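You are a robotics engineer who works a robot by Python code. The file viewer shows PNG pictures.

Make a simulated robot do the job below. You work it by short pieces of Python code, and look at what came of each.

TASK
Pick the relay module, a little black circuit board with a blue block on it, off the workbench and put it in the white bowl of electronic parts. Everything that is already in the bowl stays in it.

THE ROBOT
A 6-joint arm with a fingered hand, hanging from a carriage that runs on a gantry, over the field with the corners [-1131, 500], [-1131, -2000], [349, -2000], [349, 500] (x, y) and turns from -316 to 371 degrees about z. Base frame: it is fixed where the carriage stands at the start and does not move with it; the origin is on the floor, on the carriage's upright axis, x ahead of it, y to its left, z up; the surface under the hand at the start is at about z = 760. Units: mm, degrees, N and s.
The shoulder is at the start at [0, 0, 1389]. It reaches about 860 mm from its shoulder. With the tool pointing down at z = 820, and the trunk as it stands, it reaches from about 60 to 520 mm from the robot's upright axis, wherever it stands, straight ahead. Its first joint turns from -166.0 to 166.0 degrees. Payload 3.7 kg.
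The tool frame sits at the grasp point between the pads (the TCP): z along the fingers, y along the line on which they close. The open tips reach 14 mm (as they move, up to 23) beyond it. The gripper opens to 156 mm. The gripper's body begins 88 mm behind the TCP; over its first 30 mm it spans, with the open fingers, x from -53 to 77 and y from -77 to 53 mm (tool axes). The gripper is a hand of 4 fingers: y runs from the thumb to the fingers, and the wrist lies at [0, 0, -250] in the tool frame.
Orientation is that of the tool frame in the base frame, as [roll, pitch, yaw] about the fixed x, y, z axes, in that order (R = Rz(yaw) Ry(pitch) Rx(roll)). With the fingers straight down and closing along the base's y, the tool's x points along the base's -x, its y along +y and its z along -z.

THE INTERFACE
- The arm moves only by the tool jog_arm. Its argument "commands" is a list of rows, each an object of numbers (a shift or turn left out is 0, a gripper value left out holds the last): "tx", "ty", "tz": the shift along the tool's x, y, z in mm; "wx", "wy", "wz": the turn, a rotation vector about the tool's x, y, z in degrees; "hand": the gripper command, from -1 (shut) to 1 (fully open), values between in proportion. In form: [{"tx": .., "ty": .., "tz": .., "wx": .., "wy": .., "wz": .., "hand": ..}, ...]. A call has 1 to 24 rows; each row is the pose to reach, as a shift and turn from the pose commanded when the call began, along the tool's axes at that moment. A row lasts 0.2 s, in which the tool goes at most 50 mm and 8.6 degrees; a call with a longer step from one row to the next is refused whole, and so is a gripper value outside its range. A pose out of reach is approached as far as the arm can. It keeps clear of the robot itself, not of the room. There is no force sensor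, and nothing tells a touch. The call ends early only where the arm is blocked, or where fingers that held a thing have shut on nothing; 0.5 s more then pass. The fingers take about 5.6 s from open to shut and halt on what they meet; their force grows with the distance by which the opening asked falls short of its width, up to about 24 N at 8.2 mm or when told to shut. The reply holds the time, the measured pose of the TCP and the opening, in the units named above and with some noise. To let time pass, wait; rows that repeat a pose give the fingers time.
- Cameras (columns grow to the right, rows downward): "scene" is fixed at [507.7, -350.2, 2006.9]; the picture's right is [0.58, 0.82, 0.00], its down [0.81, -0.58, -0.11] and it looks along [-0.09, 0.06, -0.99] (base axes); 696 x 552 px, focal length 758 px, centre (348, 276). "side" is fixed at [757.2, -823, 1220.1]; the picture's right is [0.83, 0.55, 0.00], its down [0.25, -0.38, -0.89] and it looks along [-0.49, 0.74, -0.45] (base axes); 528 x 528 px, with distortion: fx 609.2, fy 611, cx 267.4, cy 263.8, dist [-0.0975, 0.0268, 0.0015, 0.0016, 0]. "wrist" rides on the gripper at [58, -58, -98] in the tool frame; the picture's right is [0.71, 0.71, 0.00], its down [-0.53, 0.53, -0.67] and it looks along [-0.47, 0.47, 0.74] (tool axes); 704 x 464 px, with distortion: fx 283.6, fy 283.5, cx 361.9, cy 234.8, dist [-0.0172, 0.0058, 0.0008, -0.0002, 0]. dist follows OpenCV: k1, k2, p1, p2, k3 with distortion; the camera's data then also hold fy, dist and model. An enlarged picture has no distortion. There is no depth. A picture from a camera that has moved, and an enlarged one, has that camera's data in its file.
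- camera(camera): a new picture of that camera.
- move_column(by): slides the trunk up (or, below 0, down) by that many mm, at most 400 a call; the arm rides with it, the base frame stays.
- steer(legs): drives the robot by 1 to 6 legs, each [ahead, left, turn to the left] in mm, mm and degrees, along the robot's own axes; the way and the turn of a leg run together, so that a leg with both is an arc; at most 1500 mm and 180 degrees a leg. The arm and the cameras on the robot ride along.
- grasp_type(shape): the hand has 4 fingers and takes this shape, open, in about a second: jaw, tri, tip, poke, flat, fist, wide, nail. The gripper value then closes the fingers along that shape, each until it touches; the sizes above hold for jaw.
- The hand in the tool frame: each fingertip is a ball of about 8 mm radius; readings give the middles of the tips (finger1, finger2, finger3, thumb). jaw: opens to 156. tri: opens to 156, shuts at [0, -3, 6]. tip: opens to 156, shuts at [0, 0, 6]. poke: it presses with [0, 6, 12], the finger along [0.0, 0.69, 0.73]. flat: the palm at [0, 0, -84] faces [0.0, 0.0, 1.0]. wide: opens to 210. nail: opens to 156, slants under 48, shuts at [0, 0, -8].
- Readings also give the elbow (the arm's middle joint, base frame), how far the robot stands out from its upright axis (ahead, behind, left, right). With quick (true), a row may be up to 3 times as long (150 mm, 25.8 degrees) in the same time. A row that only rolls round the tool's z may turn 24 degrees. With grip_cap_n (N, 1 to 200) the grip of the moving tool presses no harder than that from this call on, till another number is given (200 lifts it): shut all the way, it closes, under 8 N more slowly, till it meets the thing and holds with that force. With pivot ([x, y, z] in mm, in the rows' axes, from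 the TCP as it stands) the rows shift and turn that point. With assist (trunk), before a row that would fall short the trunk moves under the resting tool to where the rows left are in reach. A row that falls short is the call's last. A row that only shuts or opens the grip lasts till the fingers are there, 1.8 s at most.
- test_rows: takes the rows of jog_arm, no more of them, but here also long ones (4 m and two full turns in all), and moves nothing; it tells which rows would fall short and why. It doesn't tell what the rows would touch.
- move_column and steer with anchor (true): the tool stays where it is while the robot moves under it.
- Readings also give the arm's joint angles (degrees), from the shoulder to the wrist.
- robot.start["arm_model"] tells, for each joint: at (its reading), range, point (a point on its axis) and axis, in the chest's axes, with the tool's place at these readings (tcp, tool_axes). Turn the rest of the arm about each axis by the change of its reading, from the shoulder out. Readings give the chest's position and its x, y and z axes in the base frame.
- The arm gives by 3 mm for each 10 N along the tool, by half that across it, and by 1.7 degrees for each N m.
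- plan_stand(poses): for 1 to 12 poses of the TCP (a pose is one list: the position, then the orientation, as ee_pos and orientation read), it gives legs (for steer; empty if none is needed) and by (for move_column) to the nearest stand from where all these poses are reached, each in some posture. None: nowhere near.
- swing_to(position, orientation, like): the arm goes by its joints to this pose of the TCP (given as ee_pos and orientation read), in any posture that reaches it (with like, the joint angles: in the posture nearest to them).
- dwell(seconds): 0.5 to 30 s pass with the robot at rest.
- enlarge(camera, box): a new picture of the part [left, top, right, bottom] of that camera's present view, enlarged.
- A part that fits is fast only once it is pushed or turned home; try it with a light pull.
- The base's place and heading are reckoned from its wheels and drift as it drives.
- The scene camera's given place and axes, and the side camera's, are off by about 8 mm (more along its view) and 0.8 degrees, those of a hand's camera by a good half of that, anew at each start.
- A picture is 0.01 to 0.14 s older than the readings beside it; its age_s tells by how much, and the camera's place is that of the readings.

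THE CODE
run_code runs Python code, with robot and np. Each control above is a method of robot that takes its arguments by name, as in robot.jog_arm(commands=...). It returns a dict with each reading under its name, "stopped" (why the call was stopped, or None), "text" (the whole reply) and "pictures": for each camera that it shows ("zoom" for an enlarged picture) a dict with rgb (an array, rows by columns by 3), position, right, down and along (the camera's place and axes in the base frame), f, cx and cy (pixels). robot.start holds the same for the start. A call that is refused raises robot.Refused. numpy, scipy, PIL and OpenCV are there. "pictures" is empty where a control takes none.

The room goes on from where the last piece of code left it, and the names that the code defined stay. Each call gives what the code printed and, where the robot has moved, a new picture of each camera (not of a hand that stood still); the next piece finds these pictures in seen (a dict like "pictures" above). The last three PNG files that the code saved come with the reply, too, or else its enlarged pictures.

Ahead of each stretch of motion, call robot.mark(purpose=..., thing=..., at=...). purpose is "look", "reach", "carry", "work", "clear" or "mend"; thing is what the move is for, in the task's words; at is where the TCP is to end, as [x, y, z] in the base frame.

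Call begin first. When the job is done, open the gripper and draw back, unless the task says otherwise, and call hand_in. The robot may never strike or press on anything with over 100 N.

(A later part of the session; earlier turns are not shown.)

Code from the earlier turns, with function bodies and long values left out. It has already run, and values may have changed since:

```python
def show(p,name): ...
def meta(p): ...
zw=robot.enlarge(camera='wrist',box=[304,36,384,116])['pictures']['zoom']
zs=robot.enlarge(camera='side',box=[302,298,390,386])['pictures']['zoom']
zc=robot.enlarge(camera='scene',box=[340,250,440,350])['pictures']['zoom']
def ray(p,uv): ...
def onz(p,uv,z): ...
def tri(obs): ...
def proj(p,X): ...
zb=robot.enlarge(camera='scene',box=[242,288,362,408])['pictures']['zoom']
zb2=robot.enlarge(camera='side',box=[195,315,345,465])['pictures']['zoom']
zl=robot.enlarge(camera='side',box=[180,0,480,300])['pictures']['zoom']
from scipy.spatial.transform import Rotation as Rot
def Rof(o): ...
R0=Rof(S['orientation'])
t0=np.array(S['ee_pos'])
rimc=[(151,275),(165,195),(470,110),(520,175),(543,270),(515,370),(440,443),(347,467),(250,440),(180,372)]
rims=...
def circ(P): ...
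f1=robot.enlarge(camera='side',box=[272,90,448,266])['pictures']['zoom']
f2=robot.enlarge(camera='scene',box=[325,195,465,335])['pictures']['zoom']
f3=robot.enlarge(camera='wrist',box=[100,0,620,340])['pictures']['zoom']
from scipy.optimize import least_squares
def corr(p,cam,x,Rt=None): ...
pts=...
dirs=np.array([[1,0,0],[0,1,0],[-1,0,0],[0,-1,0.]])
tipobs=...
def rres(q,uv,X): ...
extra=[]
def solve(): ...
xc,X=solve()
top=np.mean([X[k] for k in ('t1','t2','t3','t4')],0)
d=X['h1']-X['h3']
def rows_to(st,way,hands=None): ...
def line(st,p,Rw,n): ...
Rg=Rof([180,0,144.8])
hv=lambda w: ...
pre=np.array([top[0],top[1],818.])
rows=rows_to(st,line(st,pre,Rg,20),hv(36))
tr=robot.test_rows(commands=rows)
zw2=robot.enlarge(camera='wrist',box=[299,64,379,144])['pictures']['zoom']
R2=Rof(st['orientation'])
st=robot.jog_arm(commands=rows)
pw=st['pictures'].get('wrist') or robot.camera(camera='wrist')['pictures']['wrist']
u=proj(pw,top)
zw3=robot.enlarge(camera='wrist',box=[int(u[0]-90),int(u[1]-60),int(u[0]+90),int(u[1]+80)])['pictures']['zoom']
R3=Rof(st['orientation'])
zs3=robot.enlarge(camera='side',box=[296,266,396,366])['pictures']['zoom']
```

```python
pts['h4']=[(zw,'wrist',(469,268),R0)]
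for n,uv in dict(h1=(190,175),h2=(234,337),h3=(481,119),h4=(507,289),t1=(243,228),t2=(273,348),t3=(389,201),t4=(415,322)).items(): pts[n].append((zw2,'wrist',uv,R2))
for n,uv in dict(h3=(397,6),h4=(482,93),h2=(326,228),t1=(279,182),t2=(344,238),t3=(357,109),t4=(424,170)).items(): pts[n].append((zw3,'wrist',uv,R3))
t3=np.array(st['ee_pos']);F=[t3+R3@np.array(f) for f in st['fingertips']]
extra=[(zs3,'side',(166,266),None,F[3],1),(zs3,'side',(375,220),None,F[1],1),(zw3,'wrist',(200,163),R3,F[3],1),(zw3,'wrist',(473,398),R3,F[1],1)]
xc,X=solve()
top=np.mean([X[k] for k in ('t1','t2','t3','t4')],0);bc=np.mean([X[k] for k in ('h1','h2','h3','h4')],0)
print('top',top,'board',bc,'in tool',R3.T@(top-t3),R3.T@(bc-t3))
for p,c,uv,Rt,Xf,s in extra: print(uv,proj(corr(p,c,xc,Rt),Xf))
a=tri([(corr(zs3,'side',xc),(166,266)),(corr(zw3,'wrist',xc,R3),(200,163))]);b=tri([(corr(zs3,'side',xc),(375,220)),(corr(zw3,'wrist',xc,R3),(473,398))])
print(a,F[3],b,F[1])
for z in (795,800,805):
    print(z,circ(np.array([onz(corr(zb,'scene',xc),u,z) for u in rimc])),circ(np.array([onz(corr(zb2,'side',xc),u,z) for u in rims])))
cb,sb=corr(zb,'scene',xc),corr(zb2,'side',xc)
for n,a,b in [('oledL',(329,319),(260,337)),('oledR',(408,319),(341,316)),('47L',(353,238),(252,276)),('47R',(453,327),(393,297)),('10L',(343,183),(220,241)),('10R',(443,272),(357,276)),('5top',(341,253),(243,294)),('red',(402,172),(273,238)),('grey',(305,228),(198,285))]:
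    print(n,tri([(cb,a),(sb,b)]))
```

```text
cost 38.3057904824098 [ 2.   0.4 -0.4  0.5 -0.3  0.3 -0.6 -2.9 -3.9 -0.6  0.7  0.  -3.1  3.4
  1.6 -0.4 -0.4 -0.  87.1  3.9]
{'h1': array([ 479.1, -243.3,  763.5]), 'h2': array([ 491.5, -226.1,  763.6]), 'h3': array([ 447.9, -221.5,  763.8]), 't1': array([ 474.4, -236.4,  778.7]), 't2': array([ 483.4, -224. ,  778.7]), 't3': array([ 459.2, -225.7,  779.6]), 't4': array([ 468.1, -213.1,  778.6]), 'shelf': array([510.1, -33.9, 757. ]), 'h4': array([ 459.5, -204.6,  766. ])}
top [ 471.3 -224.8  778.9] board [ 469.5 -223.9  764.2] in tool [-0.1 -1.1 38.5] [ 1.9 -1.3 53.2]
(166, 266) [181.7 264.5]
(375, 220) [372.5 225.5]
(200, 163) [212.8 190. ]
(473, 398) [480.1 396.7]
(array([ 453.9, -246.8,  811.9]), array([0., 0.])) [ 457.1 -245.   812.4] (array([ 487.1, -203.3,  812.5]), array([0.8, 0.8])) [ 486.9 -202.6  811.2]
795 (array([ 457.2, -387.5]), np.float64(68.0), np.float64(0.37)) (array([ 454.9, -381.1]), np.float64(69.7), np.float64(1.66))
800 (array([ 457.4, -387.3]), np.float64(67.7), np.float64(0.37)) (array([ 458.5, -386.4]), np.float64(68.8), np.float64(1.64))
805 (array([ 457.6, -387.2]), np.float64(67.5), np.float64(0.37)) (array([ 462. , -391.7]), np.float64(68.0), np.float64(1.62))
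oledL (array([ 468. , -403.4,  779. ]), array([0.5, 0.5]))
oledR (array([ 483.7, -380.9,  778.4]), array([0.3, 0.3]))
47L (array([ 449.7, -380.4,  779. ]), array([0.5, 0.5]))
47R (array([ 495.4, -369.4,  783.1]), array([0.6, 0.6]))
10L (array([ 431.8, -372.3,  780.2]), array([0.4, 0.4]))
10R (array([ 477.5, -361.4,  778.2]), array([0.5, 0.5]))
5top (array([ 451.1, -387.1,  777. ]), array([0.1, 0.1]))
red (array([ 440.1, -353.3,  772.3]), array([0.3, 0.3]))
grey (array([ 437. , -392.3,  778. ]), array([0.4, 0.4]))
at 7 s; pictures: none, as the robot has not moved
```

```python
g=np.array([471.1,-224.0,778.8])
robot.mark(purpose='reach',thing='relay module',at=g.tolist())
st=robot.jog_arm(commands=rows_to(st,line(st,g,Rg,6)));print(st['text'])
zw4=robot.enlarge(camera='wrist',box=[280,150,440,280])['pictures']['zoom']
zs4=robot.enlarge(camera='side',box=[302,290,390,378])['pictures']['zoom']
for n,p in [('zw4',zw4),('zs4',zs4)]: show(p,n+'.png')
```

```text
time: 8.4
ee_pos: [471.8, -224.7, 780.3]
orientation: [-179.9, 0.0, 144.9]
width: 37.0
shape: tip
fingertips: [[112.8, 0.5, -9.4], [-0.1, 26.0, 6.2], [-113.0, 0.2, -9.0], [-0.1, -25.8, 5.0]]
joint angles: [25.4, 43.5, 0.0, 43.7, 0.6, -87.4, -80.9]
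elbow: [233.1, -113.3, 1078.2]
joints allow a turn about the tool's z of: [260.0, -100.0]
trunk travel left (down, up): [-526.0, 153.0]
robot x, y, heading: [-1.7, 4.2, 0.1]
stands out: [577.0, 94.0, 94.0, 303.0]
chest position: [2.0, -1.1, 1299.5]
chest axes: [[1.0, 0.0, 0.0], [0.0, 1.0, 0.0], [0.0, 0.0, 1.0]]
at 8 s; pictures: scene, wrist, side, zw4.png, zs4.png
```

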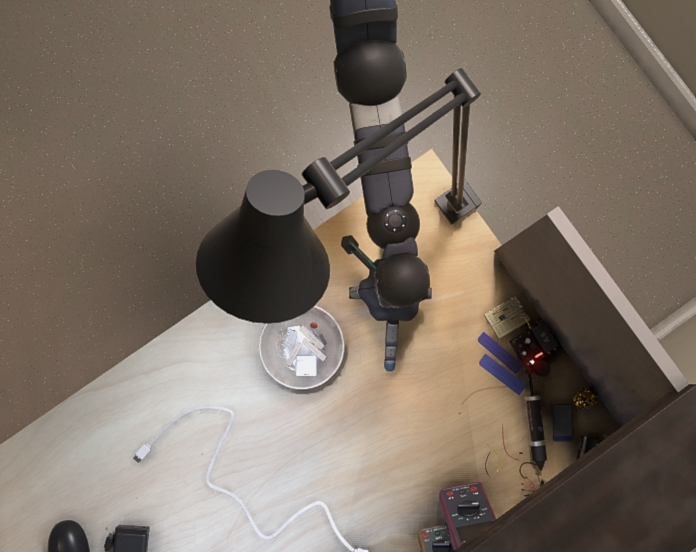

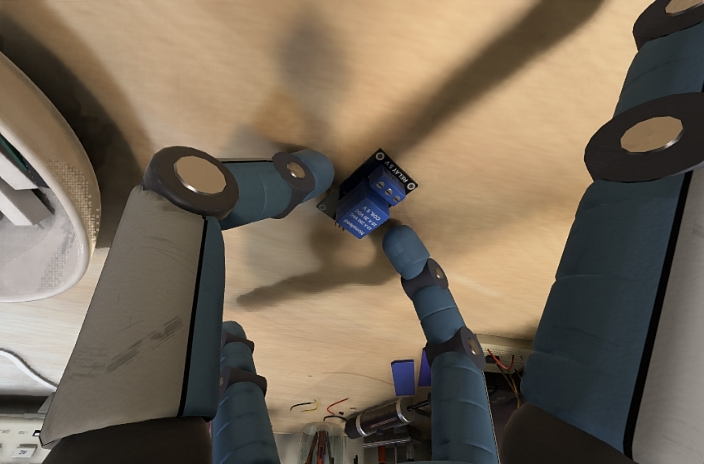

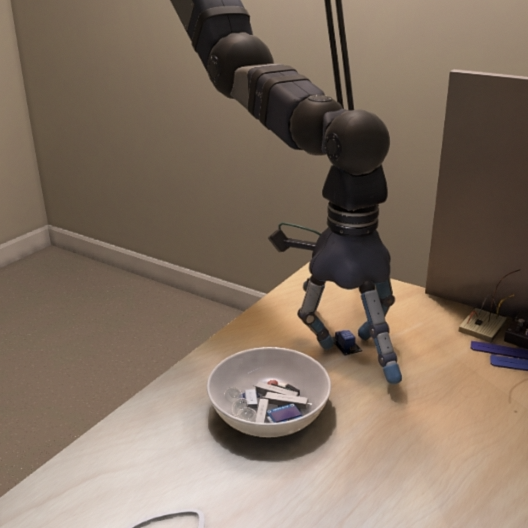

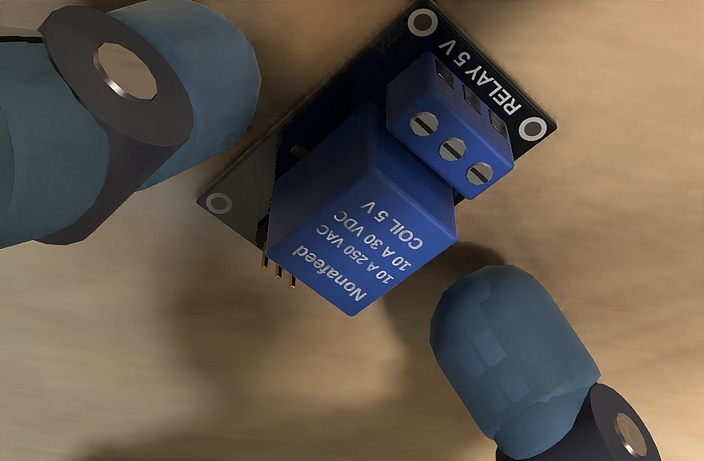

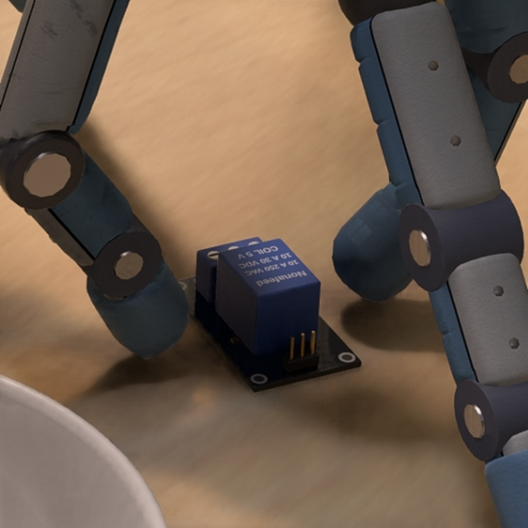

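```python
st=robot.jog_arm(commands=[dict(ty=1.0,tz=1.5,hand=hv(31)),dict(ty=1.0,tz=1.5,hand=-1)],grip_cap_n=8);print(st['text'])
zw5=robot.enlarge(camera='wrist',box=[280,150,440,280])['pictures']['zoom']
zs5=robot.enlarge(camera='side',box=[302,290,390,378])['pictures']['zoom']
for n,p in [('zw5',zw5),('zs5',zs5)]: show(p,n+'.png')
```

```text
time: 10.3
ee_pos: [471.9, -224.8, 776.7]
orientation: [-179.9, 0.0, 144.9]
width: 12.9
shape: tip
fingertips: [[104.5, -0.4, -2.6], [0.4, 15.2, 6.1], [-105.0, -0.5, -3.1], [0.0, -11.6, 5.4]]
joint angles: [25.4, 43.6, 0.0, 43.1, 0.8, -86.8, -81.1]
elbow: [234.6, -111.9, 1077.7]
joints allow a turn about the tool's z of: [260.0, -100.0]
trunk travel left (down, up): [-526.0, 153.0]
robot x, y, heading: [-1.7, 4.2, 0.1]
stands out: [570.0, 94.0, 94.0, 297.0]
chest position: [2.0, -1.1, 1299.5]
chest axes: [[1.0, 0.0, 0.0001], [0.0, 1.0, 0.0], [-0.0001, 0.0, 1.0]]
at 10 s; pictures: scene, wrist, side, zw5.png, zs5.png
```

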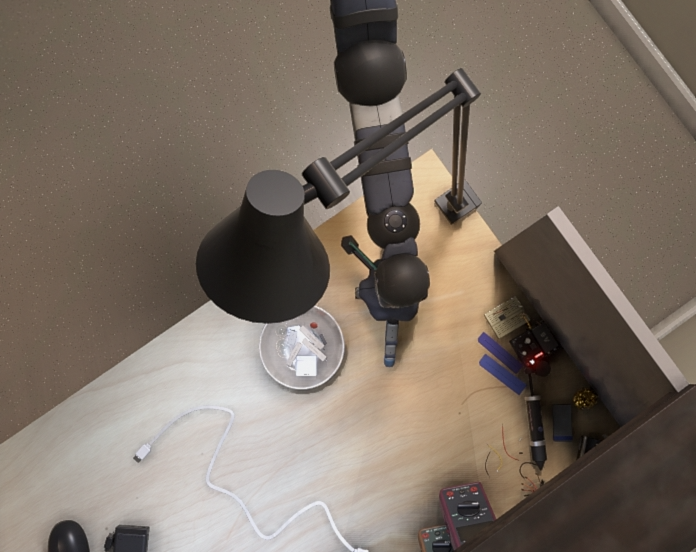

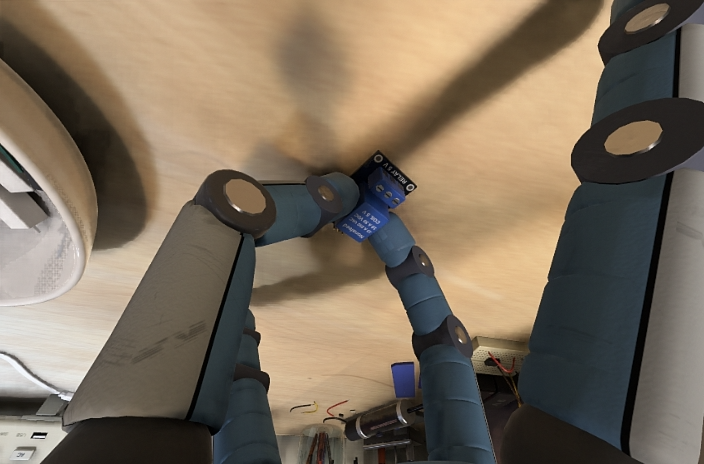

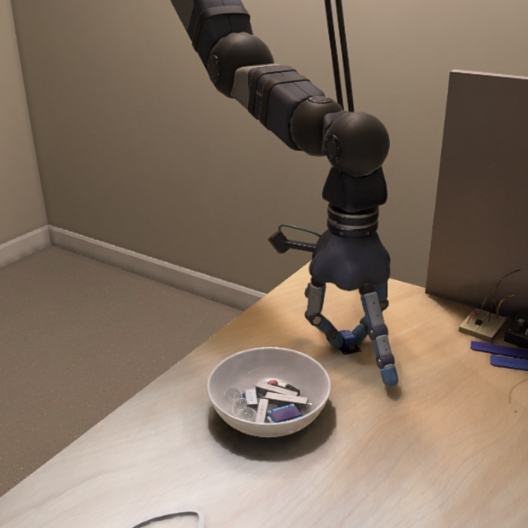

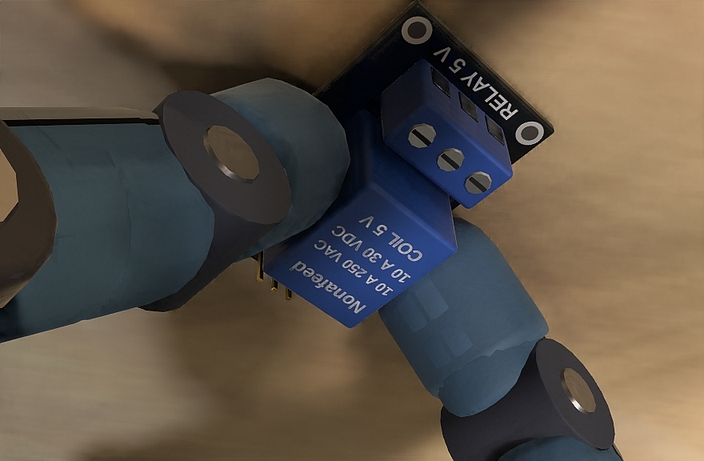

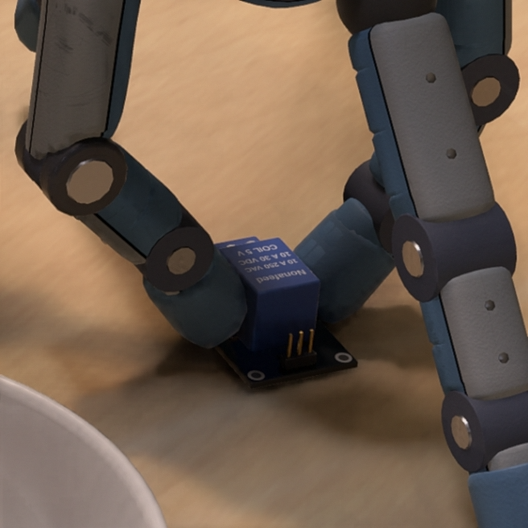

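```python
zgrip=st['ee_pos'][2]
robot.mark(purpose='carry',thing='relay module',at=[457.,-385.,798.])
p=np.array(st['ee_pos'])
st=robot.jog_arm(commands=rows_to(st,line(st,p+[0,0,78],Rof(st['orientation']),7)));print(st['text'])
zw6=robot.enlarge(camera='wrist',box=[280,150,440,280])['pictures']['zoom']
zs6=robot.enlarge(camera='side',box=[295,230,405,340])['pictures']['zoom']
for n,p in [('zw6',zw6),('zs6',zs6)]: show(p,n+'.png')
```

```text
time: 12.2
ee_pos: [471.7, -224.9, 855.6]
orientation: [179.9, 0.1, 144.6]
width: 11.9
shape: tip
fingertips: [[94.1, -0.5, 2.9], [0.4, 15.2, 6.1], [-93.4, -0.3, 3.3], [-0.4, -12.3, 6.0]]
joint angles: [33.2, 56.4, 0.0, 33.7, -71.8, -89.9, -15.9]
elbow: [251.9, -167.4, 1141.1]
joints allow a turn about the tool's z of: [190.0, -150.0]
trunk travel left (down, up): [-526.0, 153.0]
robot x, y, heading: [-1.7, 4.2, 0.1]
stands out: [561.0, 94.0, 94.0, 320.0]
chest position: [-0.1, -0.3, 1298.6]
chest axes: [[1.0, 0.0, 0.0], [0.0, 1.0, 0.0], [0.0, 0.0, 1.0]]
at 12 s; pictures: scene, wrist, side, zw6.png, zs6.png
```

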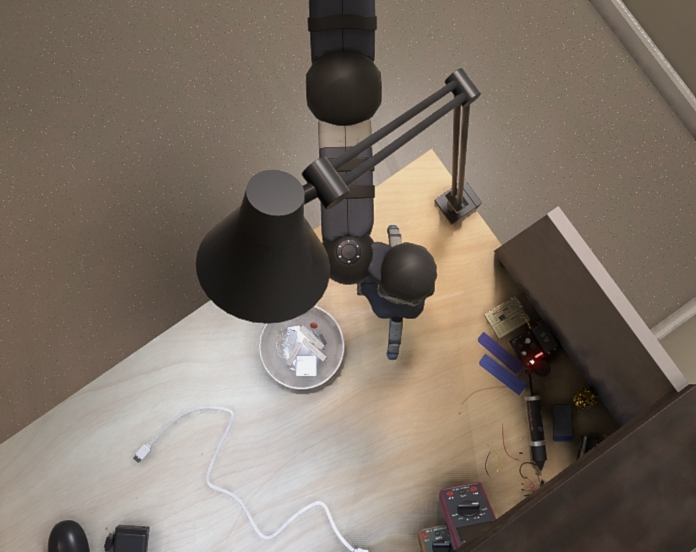

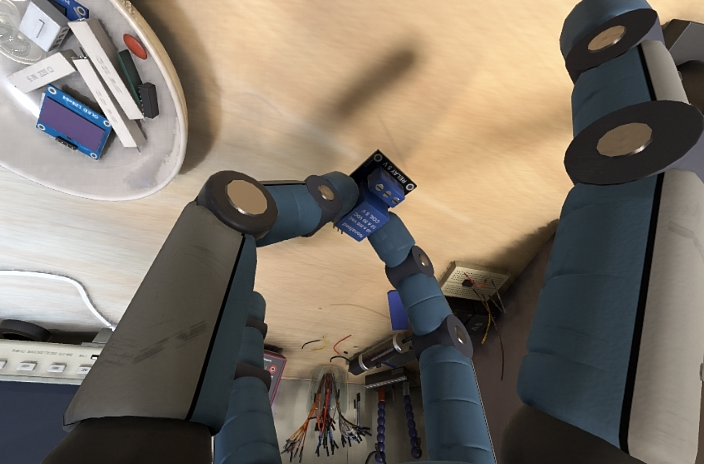

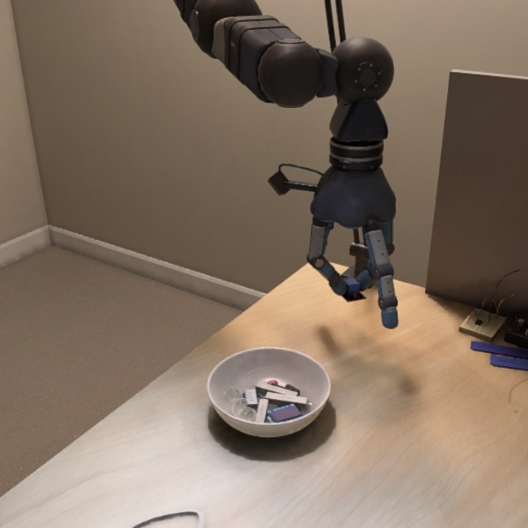

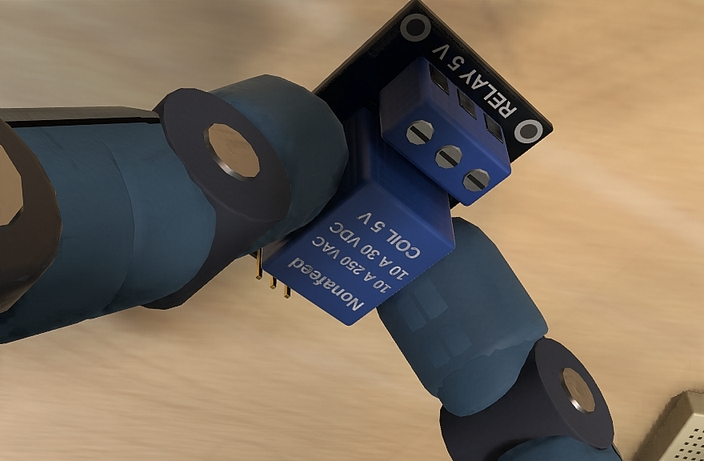

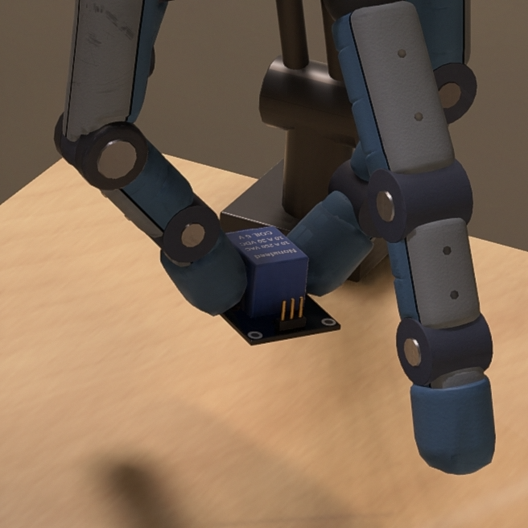

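```python
r=robot.camera(camera='side');print(r['text']);print(r.keys())
zs7=robot.enlarge(camera='side',box=[260,150,440,340])['pictures']['zoom']
zw7=robot.enlarge(camera='wrist',box=[0,0,220,210])['pictures']['zoom'];R7=Rof(st['orientation'])
zb7=robot.enlarge(camera='scene',box=[242,208,462,408])['pictures']['zoom']
for n,p in [('zs7',zs7),('zw7',zw7),('zb7',zb7)]: show(p,n+'.png')
print(robot.test_rows(commands=[dict(tz=0)])['text'])
print(robot.test_rows(commands=rows_to(st,[([457,-387,850],Rg),([457,-387,800],Rg)]))['text'])
```

```text
taken
dict_keys(['stopped', 'text', 'taken', 'pictures'])
every row is in reach
fingertips at the last pose, as now bent (base frame): [[395.0, -170.0, 853.0], [480.0, -212.0, 850.0], [548.0, -279.0, 853.0], [464.0, -235.0, 850.0]]
would fall short: row 1, 2 (row 1: the arm is stretched; short by 39.0 mm and 0.0 degrees; the last pose is in reach with the trunk moved by -150.0 mm; with assist the robot looks for a place from which the rows are in reach)
fingertips at the last pose, as now bent (base frame): [[380.0, -332.0, 797.0], [466.0, -374.0, 794.0], [534.0, -440.0, 797.0], [450.0, -397.0, 794.0]]
at 12 s; pictures: scene, wrist, side, zs7.png, zw7.png, zb7.png
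```

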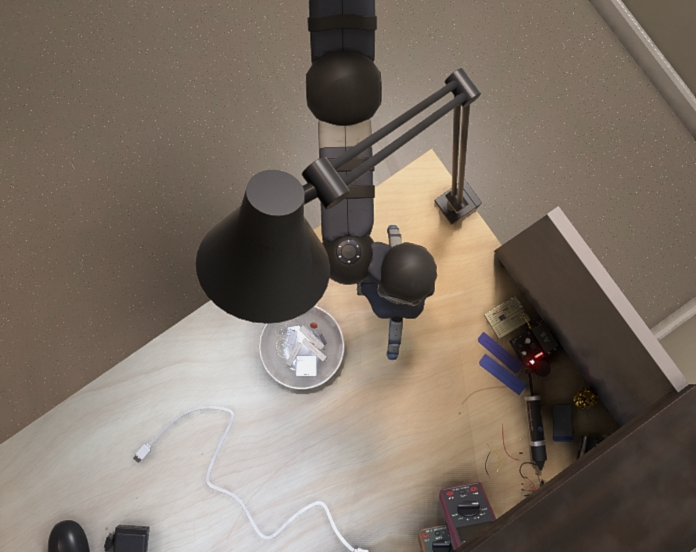

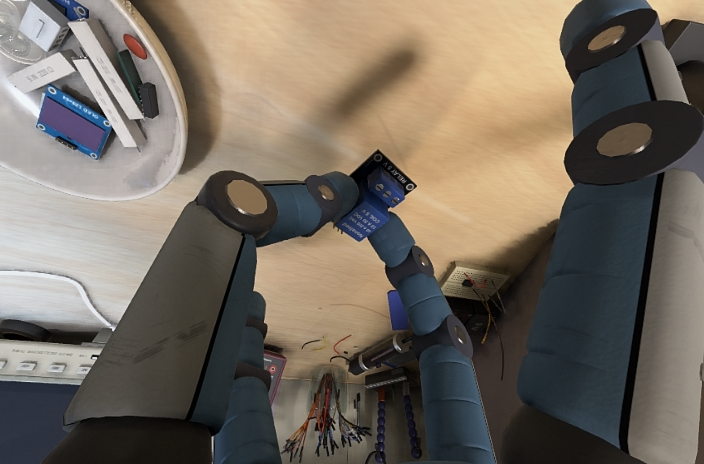

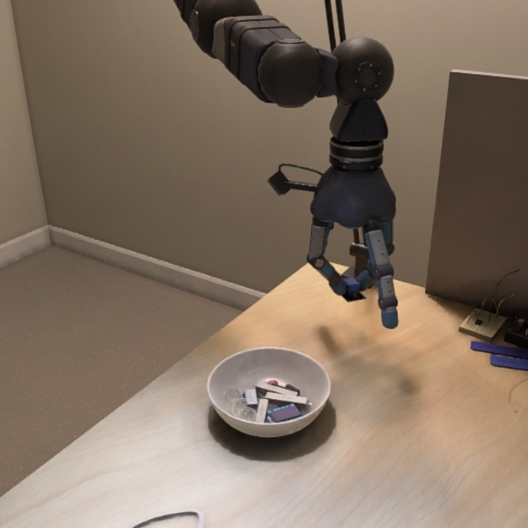

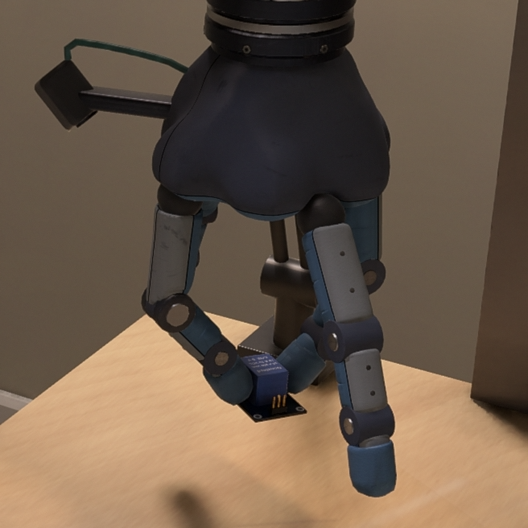

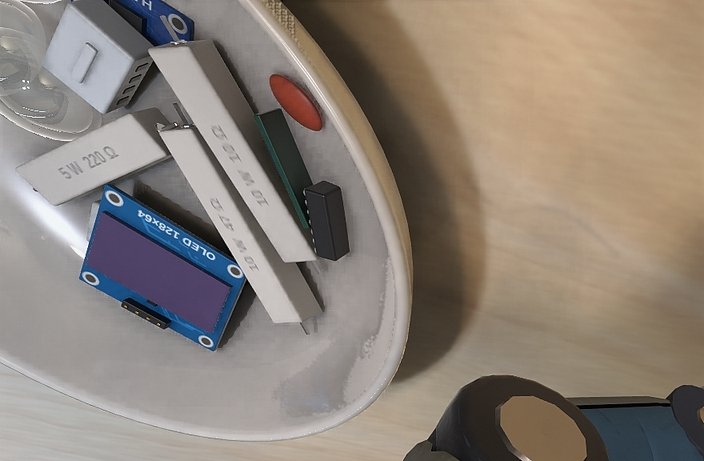

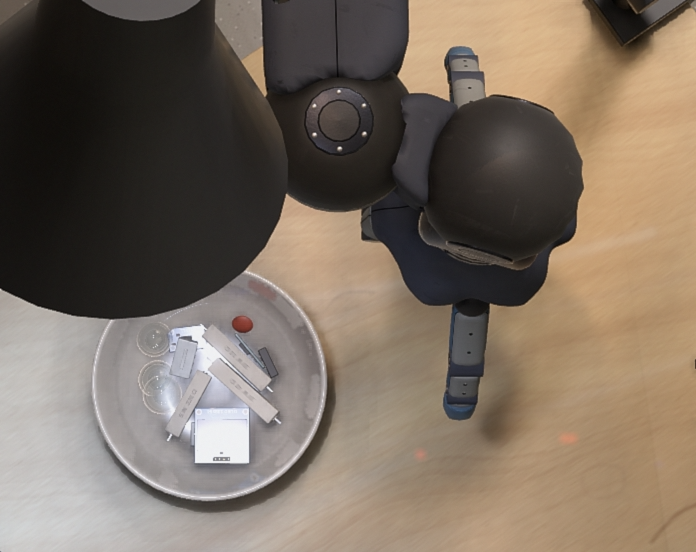

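```python
robot.mark(purpose='carry',thing='relay module',at=[457.5,-387.,797.])
st=robot.steer(legs=[[-14,-162,0]]);print(st['text'])
zs8=robot.enlarge(camera='side',box=[190,270,360,440])['pictures']['zoom']
zw8=robot.enlarge(camera='wrist',box=[240,40,490,290])['pictures']['zoom'];R8=Rof(st['orientation'])
zb8=robot.enlarge(camera='scene',box=[222,270,382,430])['pictures']['zoom']
for n,p in [('zs8',zs8),('zw8',zw8),('zb8',zb8)]: show(p,n+'.png')
```

```text
time: 13.8
ee_pos: [457.6, -385.2, 855.8]
orientation: [179.7, 0.2, 144.6]
width: 11.7
shape: tip
fingertips: [[90.4, 0.1, 4.7], [0.4, 15.2, 6.1], [-89.2, 0.6, 5.2], [-0.4, -12.3, 6.0]]
joint angles: [33.2, 56.5, 0.0, 33.5, -71.6, -89.8, -16.0]
elbow: [236.7, -328.4, 1141.3]
trunk travel left (down, up): [-525.0, 154.0]
robot x, y, heading: [-14.4, -161.6, 0.1]
stands out: [558.0, 94.0, 94.0, 320.0]
chest position: [-14.4, -161.2, 1298.9]
chest axes: [[1.0, 0.0013, 0.0], [-0.0013, 1.0, 0.0], [0.0, 0.0, 1.0]]
at 14 s; pictures: scene, wrist, side, zs8.png, zw8.png, zb8.png
```

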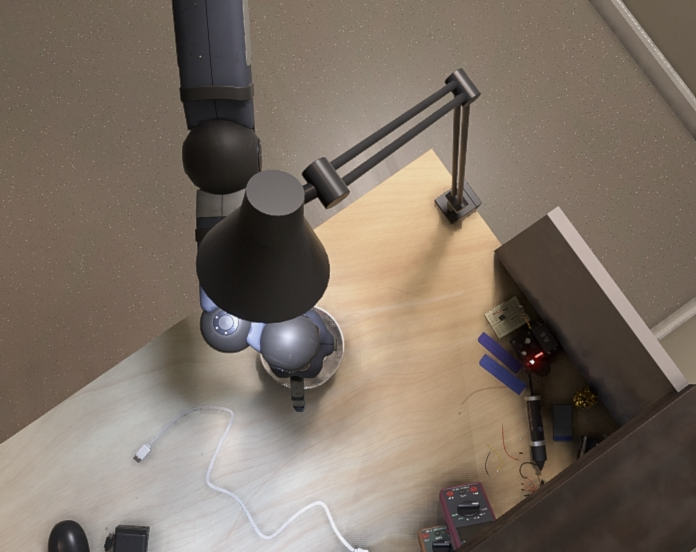

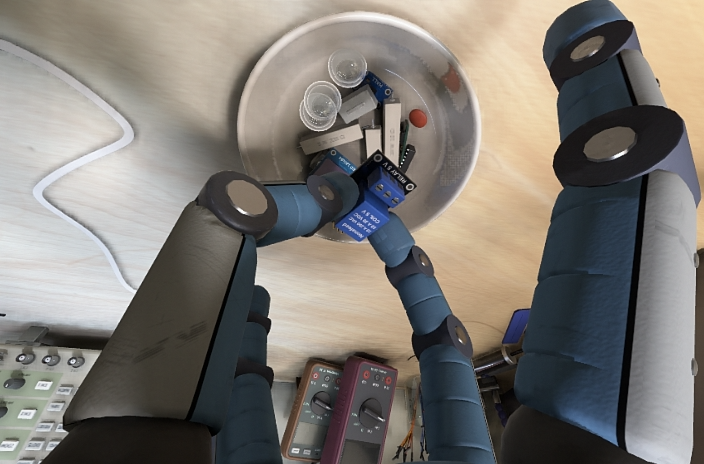

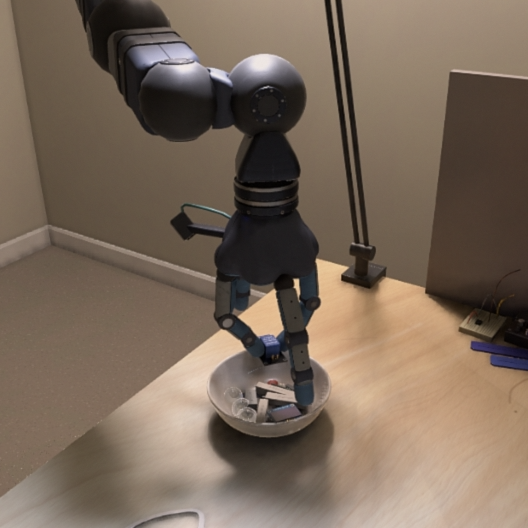

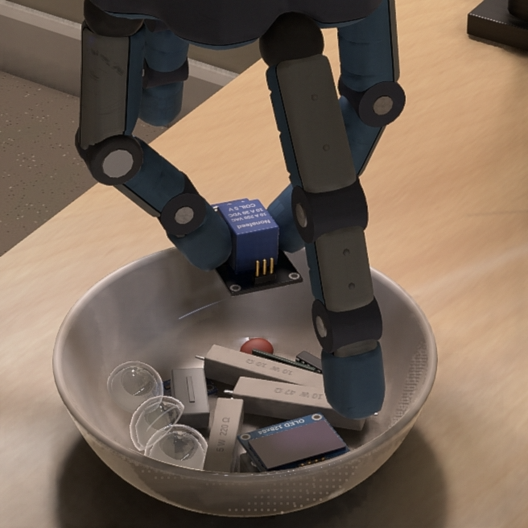

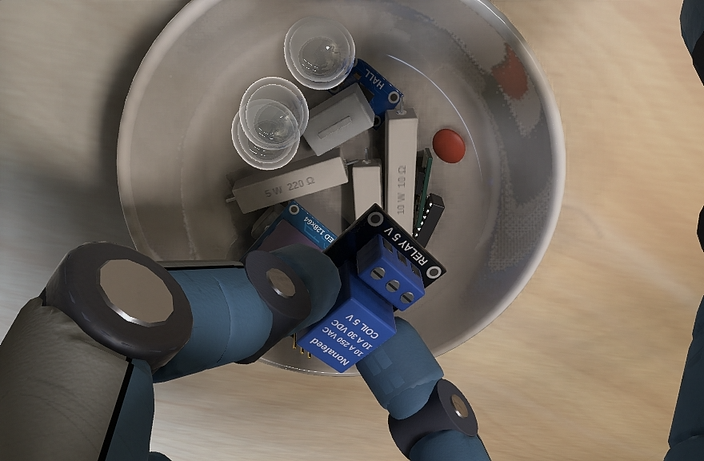

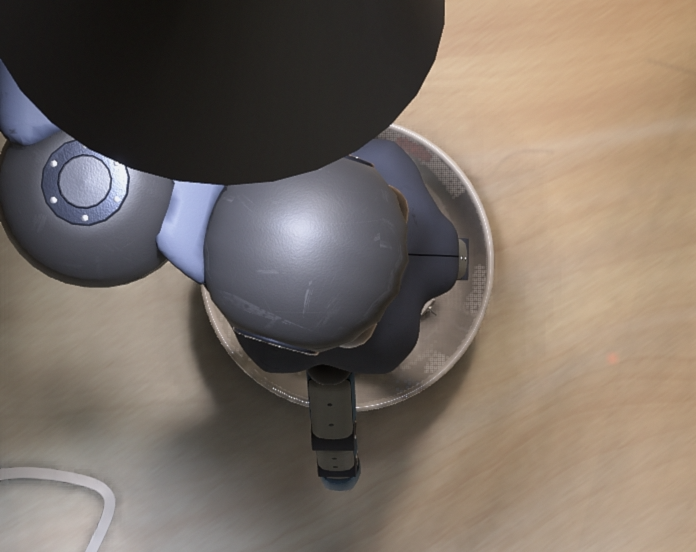

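```python
w8=corr(zw8,'wrist',xc,R8);s8=corr(zs8,'side',xc)
for n,a,b in [('oledL',(293,208),(249,437)),('10a',(386,118),(205,358)),('10b',(417,118),(219,345)),('47a',(353,166),(233,392)),('47b',(381,165),(242,377)),('5a',(342,157),(216,398)),('5b',(348,181),(242,399)),('t1',(299,344),(239,234)),('t2',(342,373),(279,226))]:
    print(n,tri([(w8,a),(s8,b)]))
w=corr(seen['wrist'],'wrist',xc,R8)
rimw=[(237,125),(250,72),(292,29),(355,11),(420,29),(464,72),(482,128),(470,178),(435,217),(360,242)]
for z in (795,800,805): print(z,circ(np.array([onz(w,u,z) for u in rimw])))
tgt=np.array([457.5,-386.5,797.])
rows=rows_to(st,line(st,tgt,Rg,9));print(robot.test_rows(commands=rows)['text'])
```

```text
oledL (array([ 469.5, -403.5,  779.2]), array([0.9, 0.9]))
10a (array([ 433.4, -377.8,  781.3]), array([0.7, 0.7]))
10b (array([ 432.4, -367.7,  780. ]), array([1., 1.]))
47a (array([ 451. , -385.3,  778.5]), array([0.5, 0.5]))
47b (array([ 449. , -376.1,  778.4]), array([0.3, 0.3]))
5a (array([ 448. , -390.2,  778.3]), array([0.5, 0.5]))
5b (array([ 456.1, -386.4,  778.6]), array([0., 0.]))
t1 (array([ 463.4, -397.2,  858.7]), array([0.3, 0.3]))
t2 (array([ 471.7, -385.5,  858.1]), array([0.3, 0.3]))
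795 (array([ 462.4, -387.7]), np.float64(70.7), np.float64(0.59))
800 (array([ 459.8, -388.1]), np.float64(68.5), np.float64(0.57))
805 (array([ 457.3, -388.4]), np.float64(66.2), np.float64(0.55))
every row is in reach
fingertips at the last pose, as now bent (base frame): [[385.0, -335.0, 792.0], [467.0, -375.0, 790.0], [532.0, -439.0, 791.0], [451.0, -398.0, 790.0]]
at 14 s; pictures: scene, wrist, side
```

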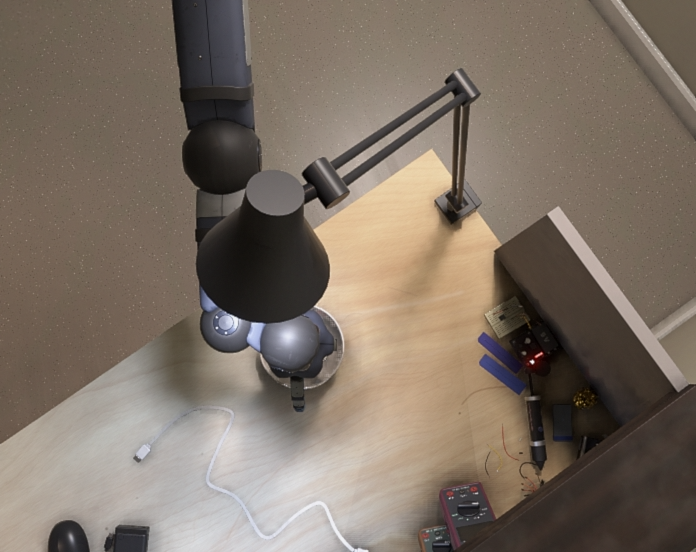

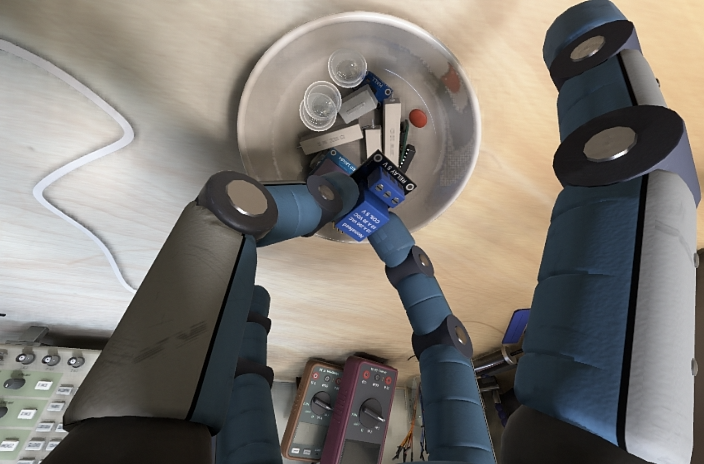

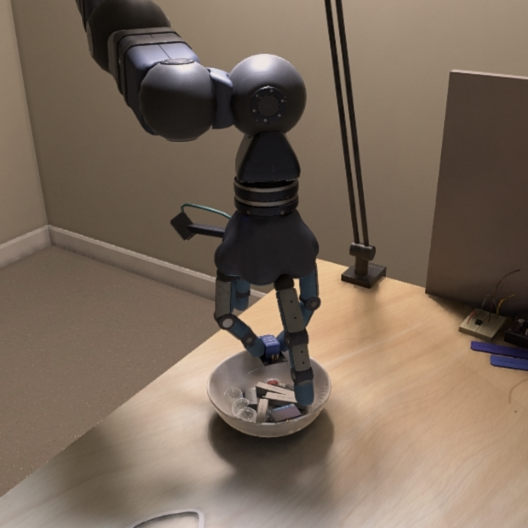

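```python
robot.mark(purpose='carry',thing='relay module',at=[457.6,-385.2,796.])
st=robot.move_column(by=-59.5);print(st['text'])
zs9=robot.enlarge(camera='side',box=[195,315,345,465])['pictures']['zoom']
zw9=robot.enlarge(camera='wrist',box=[260,110,470,290])['pictures']['zoom'];R9=Rof(st['orientation'])
for n,p in [('zs9',zs9),('zw9',zw9)]: show(p,n+'.png')
```

```text
time: 15.1
ee_pos: [458.6, -387.1, 795.7]
orientation: [179.8, 0.0, 144.5]
width: 11.7
shape: tip
fingertips: [[90.4, 0.1, 4.7], [0.4, 15.2, 6.1], [-89.2, 0.6, 5.2], [-0.4, -12.3, 6.0]]
joint angles: [33.2, 56.5, 0.0, 33.5, -71.5, -89.8, -16.2]
elbow: [240.1, -328.1, 1081.8]
trunk travel left (down, up): [-466.0, 213.0]
robot x, y, heading: [-14.4, -162.1, 0.1]
stands out: [558.0, 94.0, 94.0, 320.0]
chest position: [-13.2, -162.0, 1238.6]
chest axes: [[1.0, 0.0013, -0.0001], [-0.0013, 1.0, 0.0001], [0.0001, -0.0001, 1.0]]
at 15 s; pictures: scene, wrist, side, zs9.png, zw9.png
```

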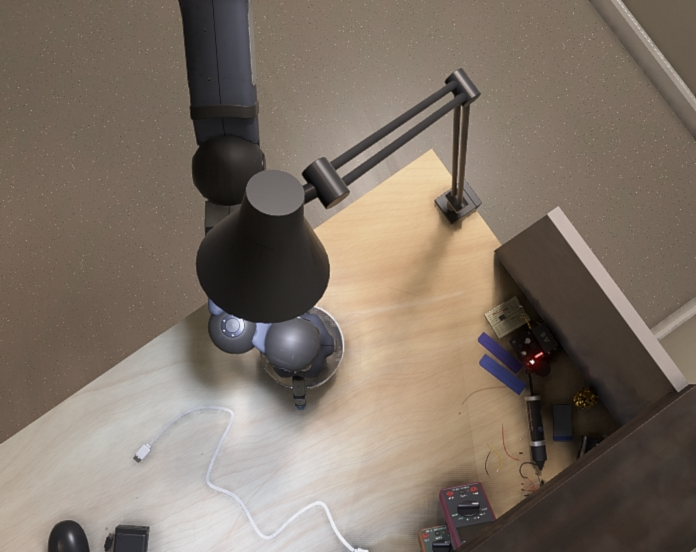

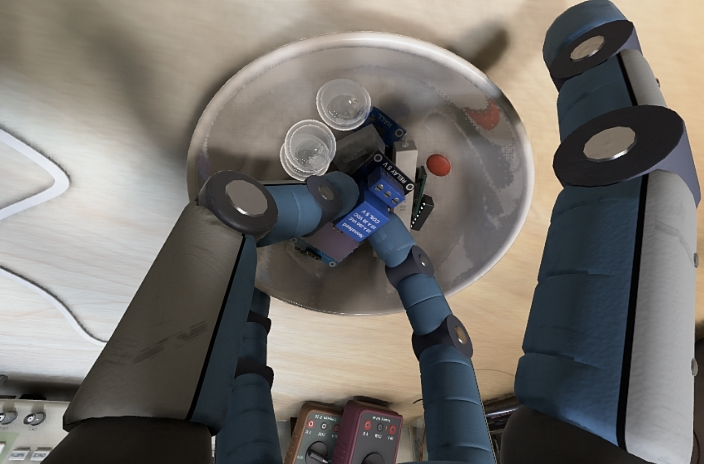

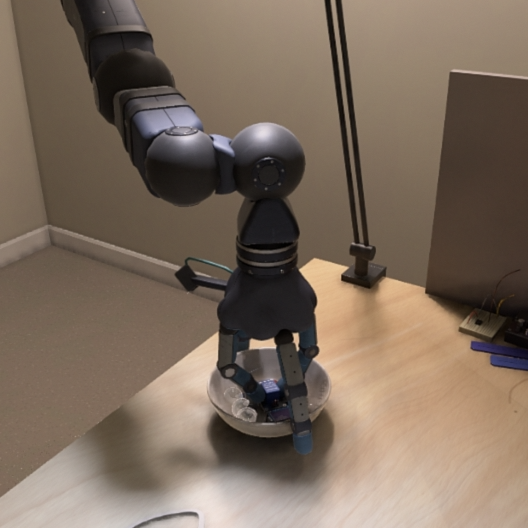

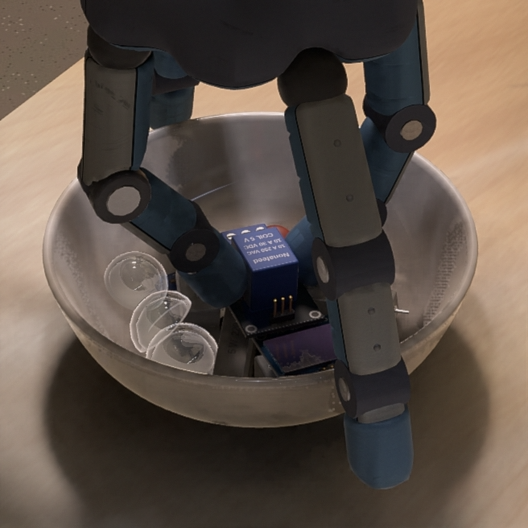

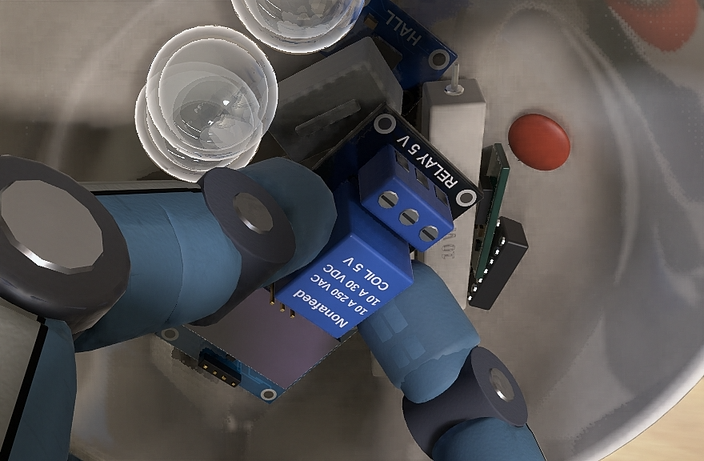

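```python
robot.mark(purpose='clear',thing='relay module',at=[458.6,-387.1,885.])
st=robot.jog_arm(commands=[dict(tz=0.7,hand=hv(17)),dict(tz=0.7,hand=hv(27))]);print(st['text'])
zs10=robot.enlarge(camera='side',box=[195,315,345,465])['pictures']['zoom']
zw10=robot.enlarge(camera='wrist',box=[260,110,470,290])['pictures']['zoom']
for n,p in [('zs10',zs10),('zw10',zw10)]: show(p,n+'.png')
```

```text
time: 16.6
ee_pos: [458.7, -387.0, 795.7]
orientation: [179.8, 0.1, 144.5]
width: 25.9
shape: tip
fingertips: [[112.4, 0.0, -9.3], [0.4, 20.9, 6.9], [-112.8, -0.3, -10.1], [0.3, -21.0, 6.3]]
joint angles: [33.2, 56.5, 0.0, 33.5, -71.5, -89.8, -16.2]
elbow: [240.1, -328.1, 1081.8]
joints allow a turn about the tool's z of: [190.0, -150.0]
trunk travel left (down, up): [-466.0, 213.0]
robot x, y, heading: [-14.4, -162.1, 0.1]
stands out: [578.0, 94.0, 94.0, 320.0]
chest position: [-13.2, -162.0, 1238.6]
chest axes: [[1.0, 0.0013, 0.0], [-0.0013, 1.0, 0.0], [0.0, 0.0, 1.0]]
at 17 s; pictures: scene, wrist, side, zs10.png, zw10.png
```

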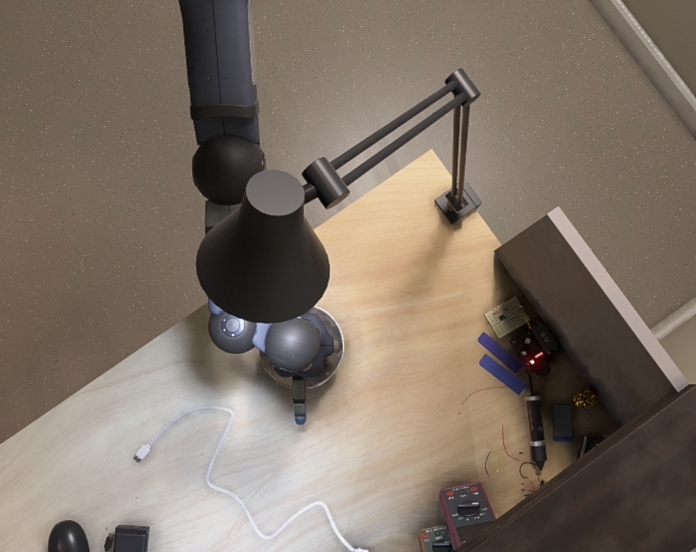

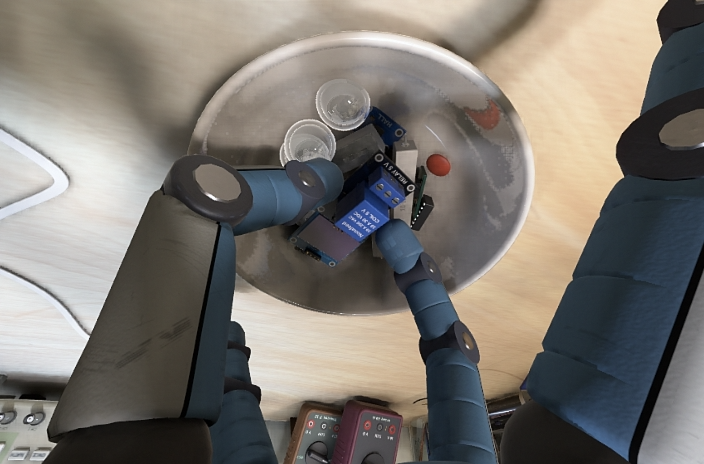

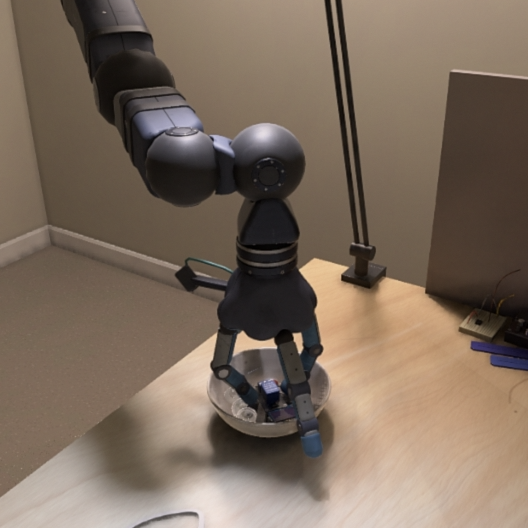

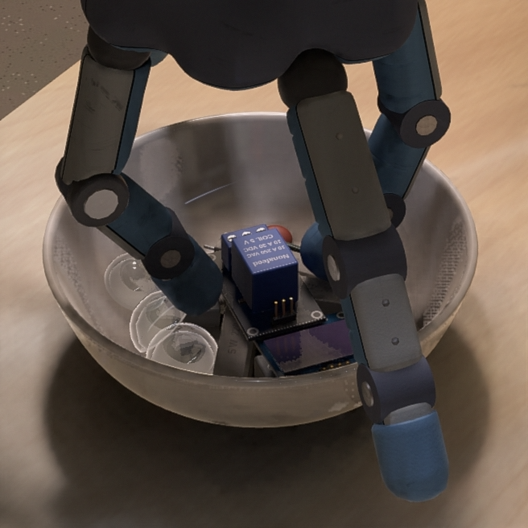

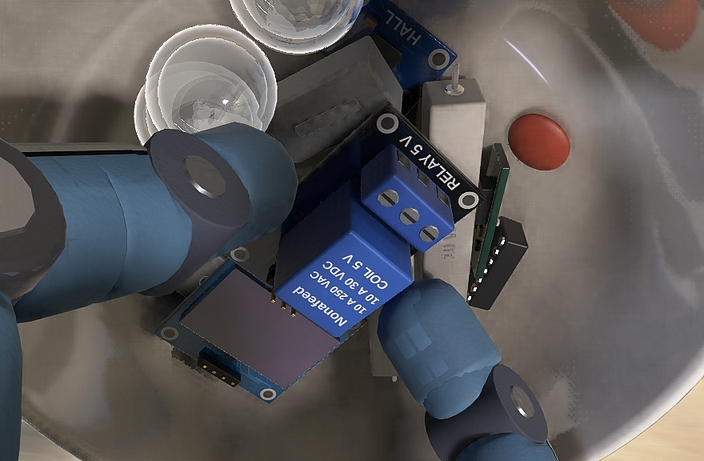

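```python
p=np.array(st['ee_pos']);Rn=Rof(st['orientation'])
way=line(st,p+[0,0,90],Rn,12)
hands=[hv(27) if w_[0][2]-p[2]<18 else hv(80) for w_ in way]
rows=rows_to(st,way,hands);print(robot.test_rows(commands=rows)['text'])
am=robot.start['arm_model']
def fk(q):
    T=np.eye(4)
    for a,pt,q0,qi in zip(am['axis'],am['point'],am['at'],q):
        Q=Rot.from_rotvec(np.array(a)*np.radians(qi-q0)).as_matrix();M=np.eye(4);M[:3,:3]=Q;M[:3,3]=np.array(pt)-Q@pt;T=T@M
    return T[:3,:3]@am['tcp']+T[:3,3]+st['chest position'],T[:3,:3]@np.array(am['tool_axes']).T
q=np.array(st['joint angles']);pf,Rf=fk(q);print(pf)
for dz in range(10,100,10):
    def e(v):
        a,b=fk(v);return np.r_[a-pf-[0,0,dz],300*Rot.from_matrix(Rf.T@b).as_rotvec(),0.001*(v-q)]
    q=least_squares(e,q).x;print(dz,q)
```

```text
would fall short: row 6, 7, 8, 9, 10, 11, 12 (row 6: joint 4 at its end (1 is at the shoulder); short by 7.0 mm and 0.0 degrees; the last pose is in reach with the trunk moved by 50.0 mm; with assist the robot looks for a place from which the rows are in reach)
fingertips at the last pose, as now bent (base frame): [[367.0, -320.0, 895.0], [471.0, -369.0, 878.0], [551.0, -451.0, 895.0], [446.0, -403.0, 879.0]]
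[ 459.1 -387.   795.1]
10 [ 33.4  58.4  -0.   31.6 -75.8 -89.8 -12.1]
20 [ 33.5  60.2   0.   29.8 -79.6 -89.8  -8.4]
30 [ 33.6  62.    0.   28.  -83.  -89.8  -5.1]
40 [ 33.6  63.8   0.   26.2 -86.1 -89.8  -2. ]
50 [ 33.6  65.6   0.   24.5 -88.9 -89.8   0.7]
60 [ 33.6  67.4   0.   22.7 -91.3 -89.8   3.2]
70 [ 33.6  69.1   0.   21.  -93.6 -89.8   5.5]
80 [ 33.6  70.8   0.   19.3 -95.5 -89.8   7.4]
90 [ 33.6  72.5   0.   17.5 -97.2 -89.8   9.2]
at 17 s; pictures: scene, wrist, side
```

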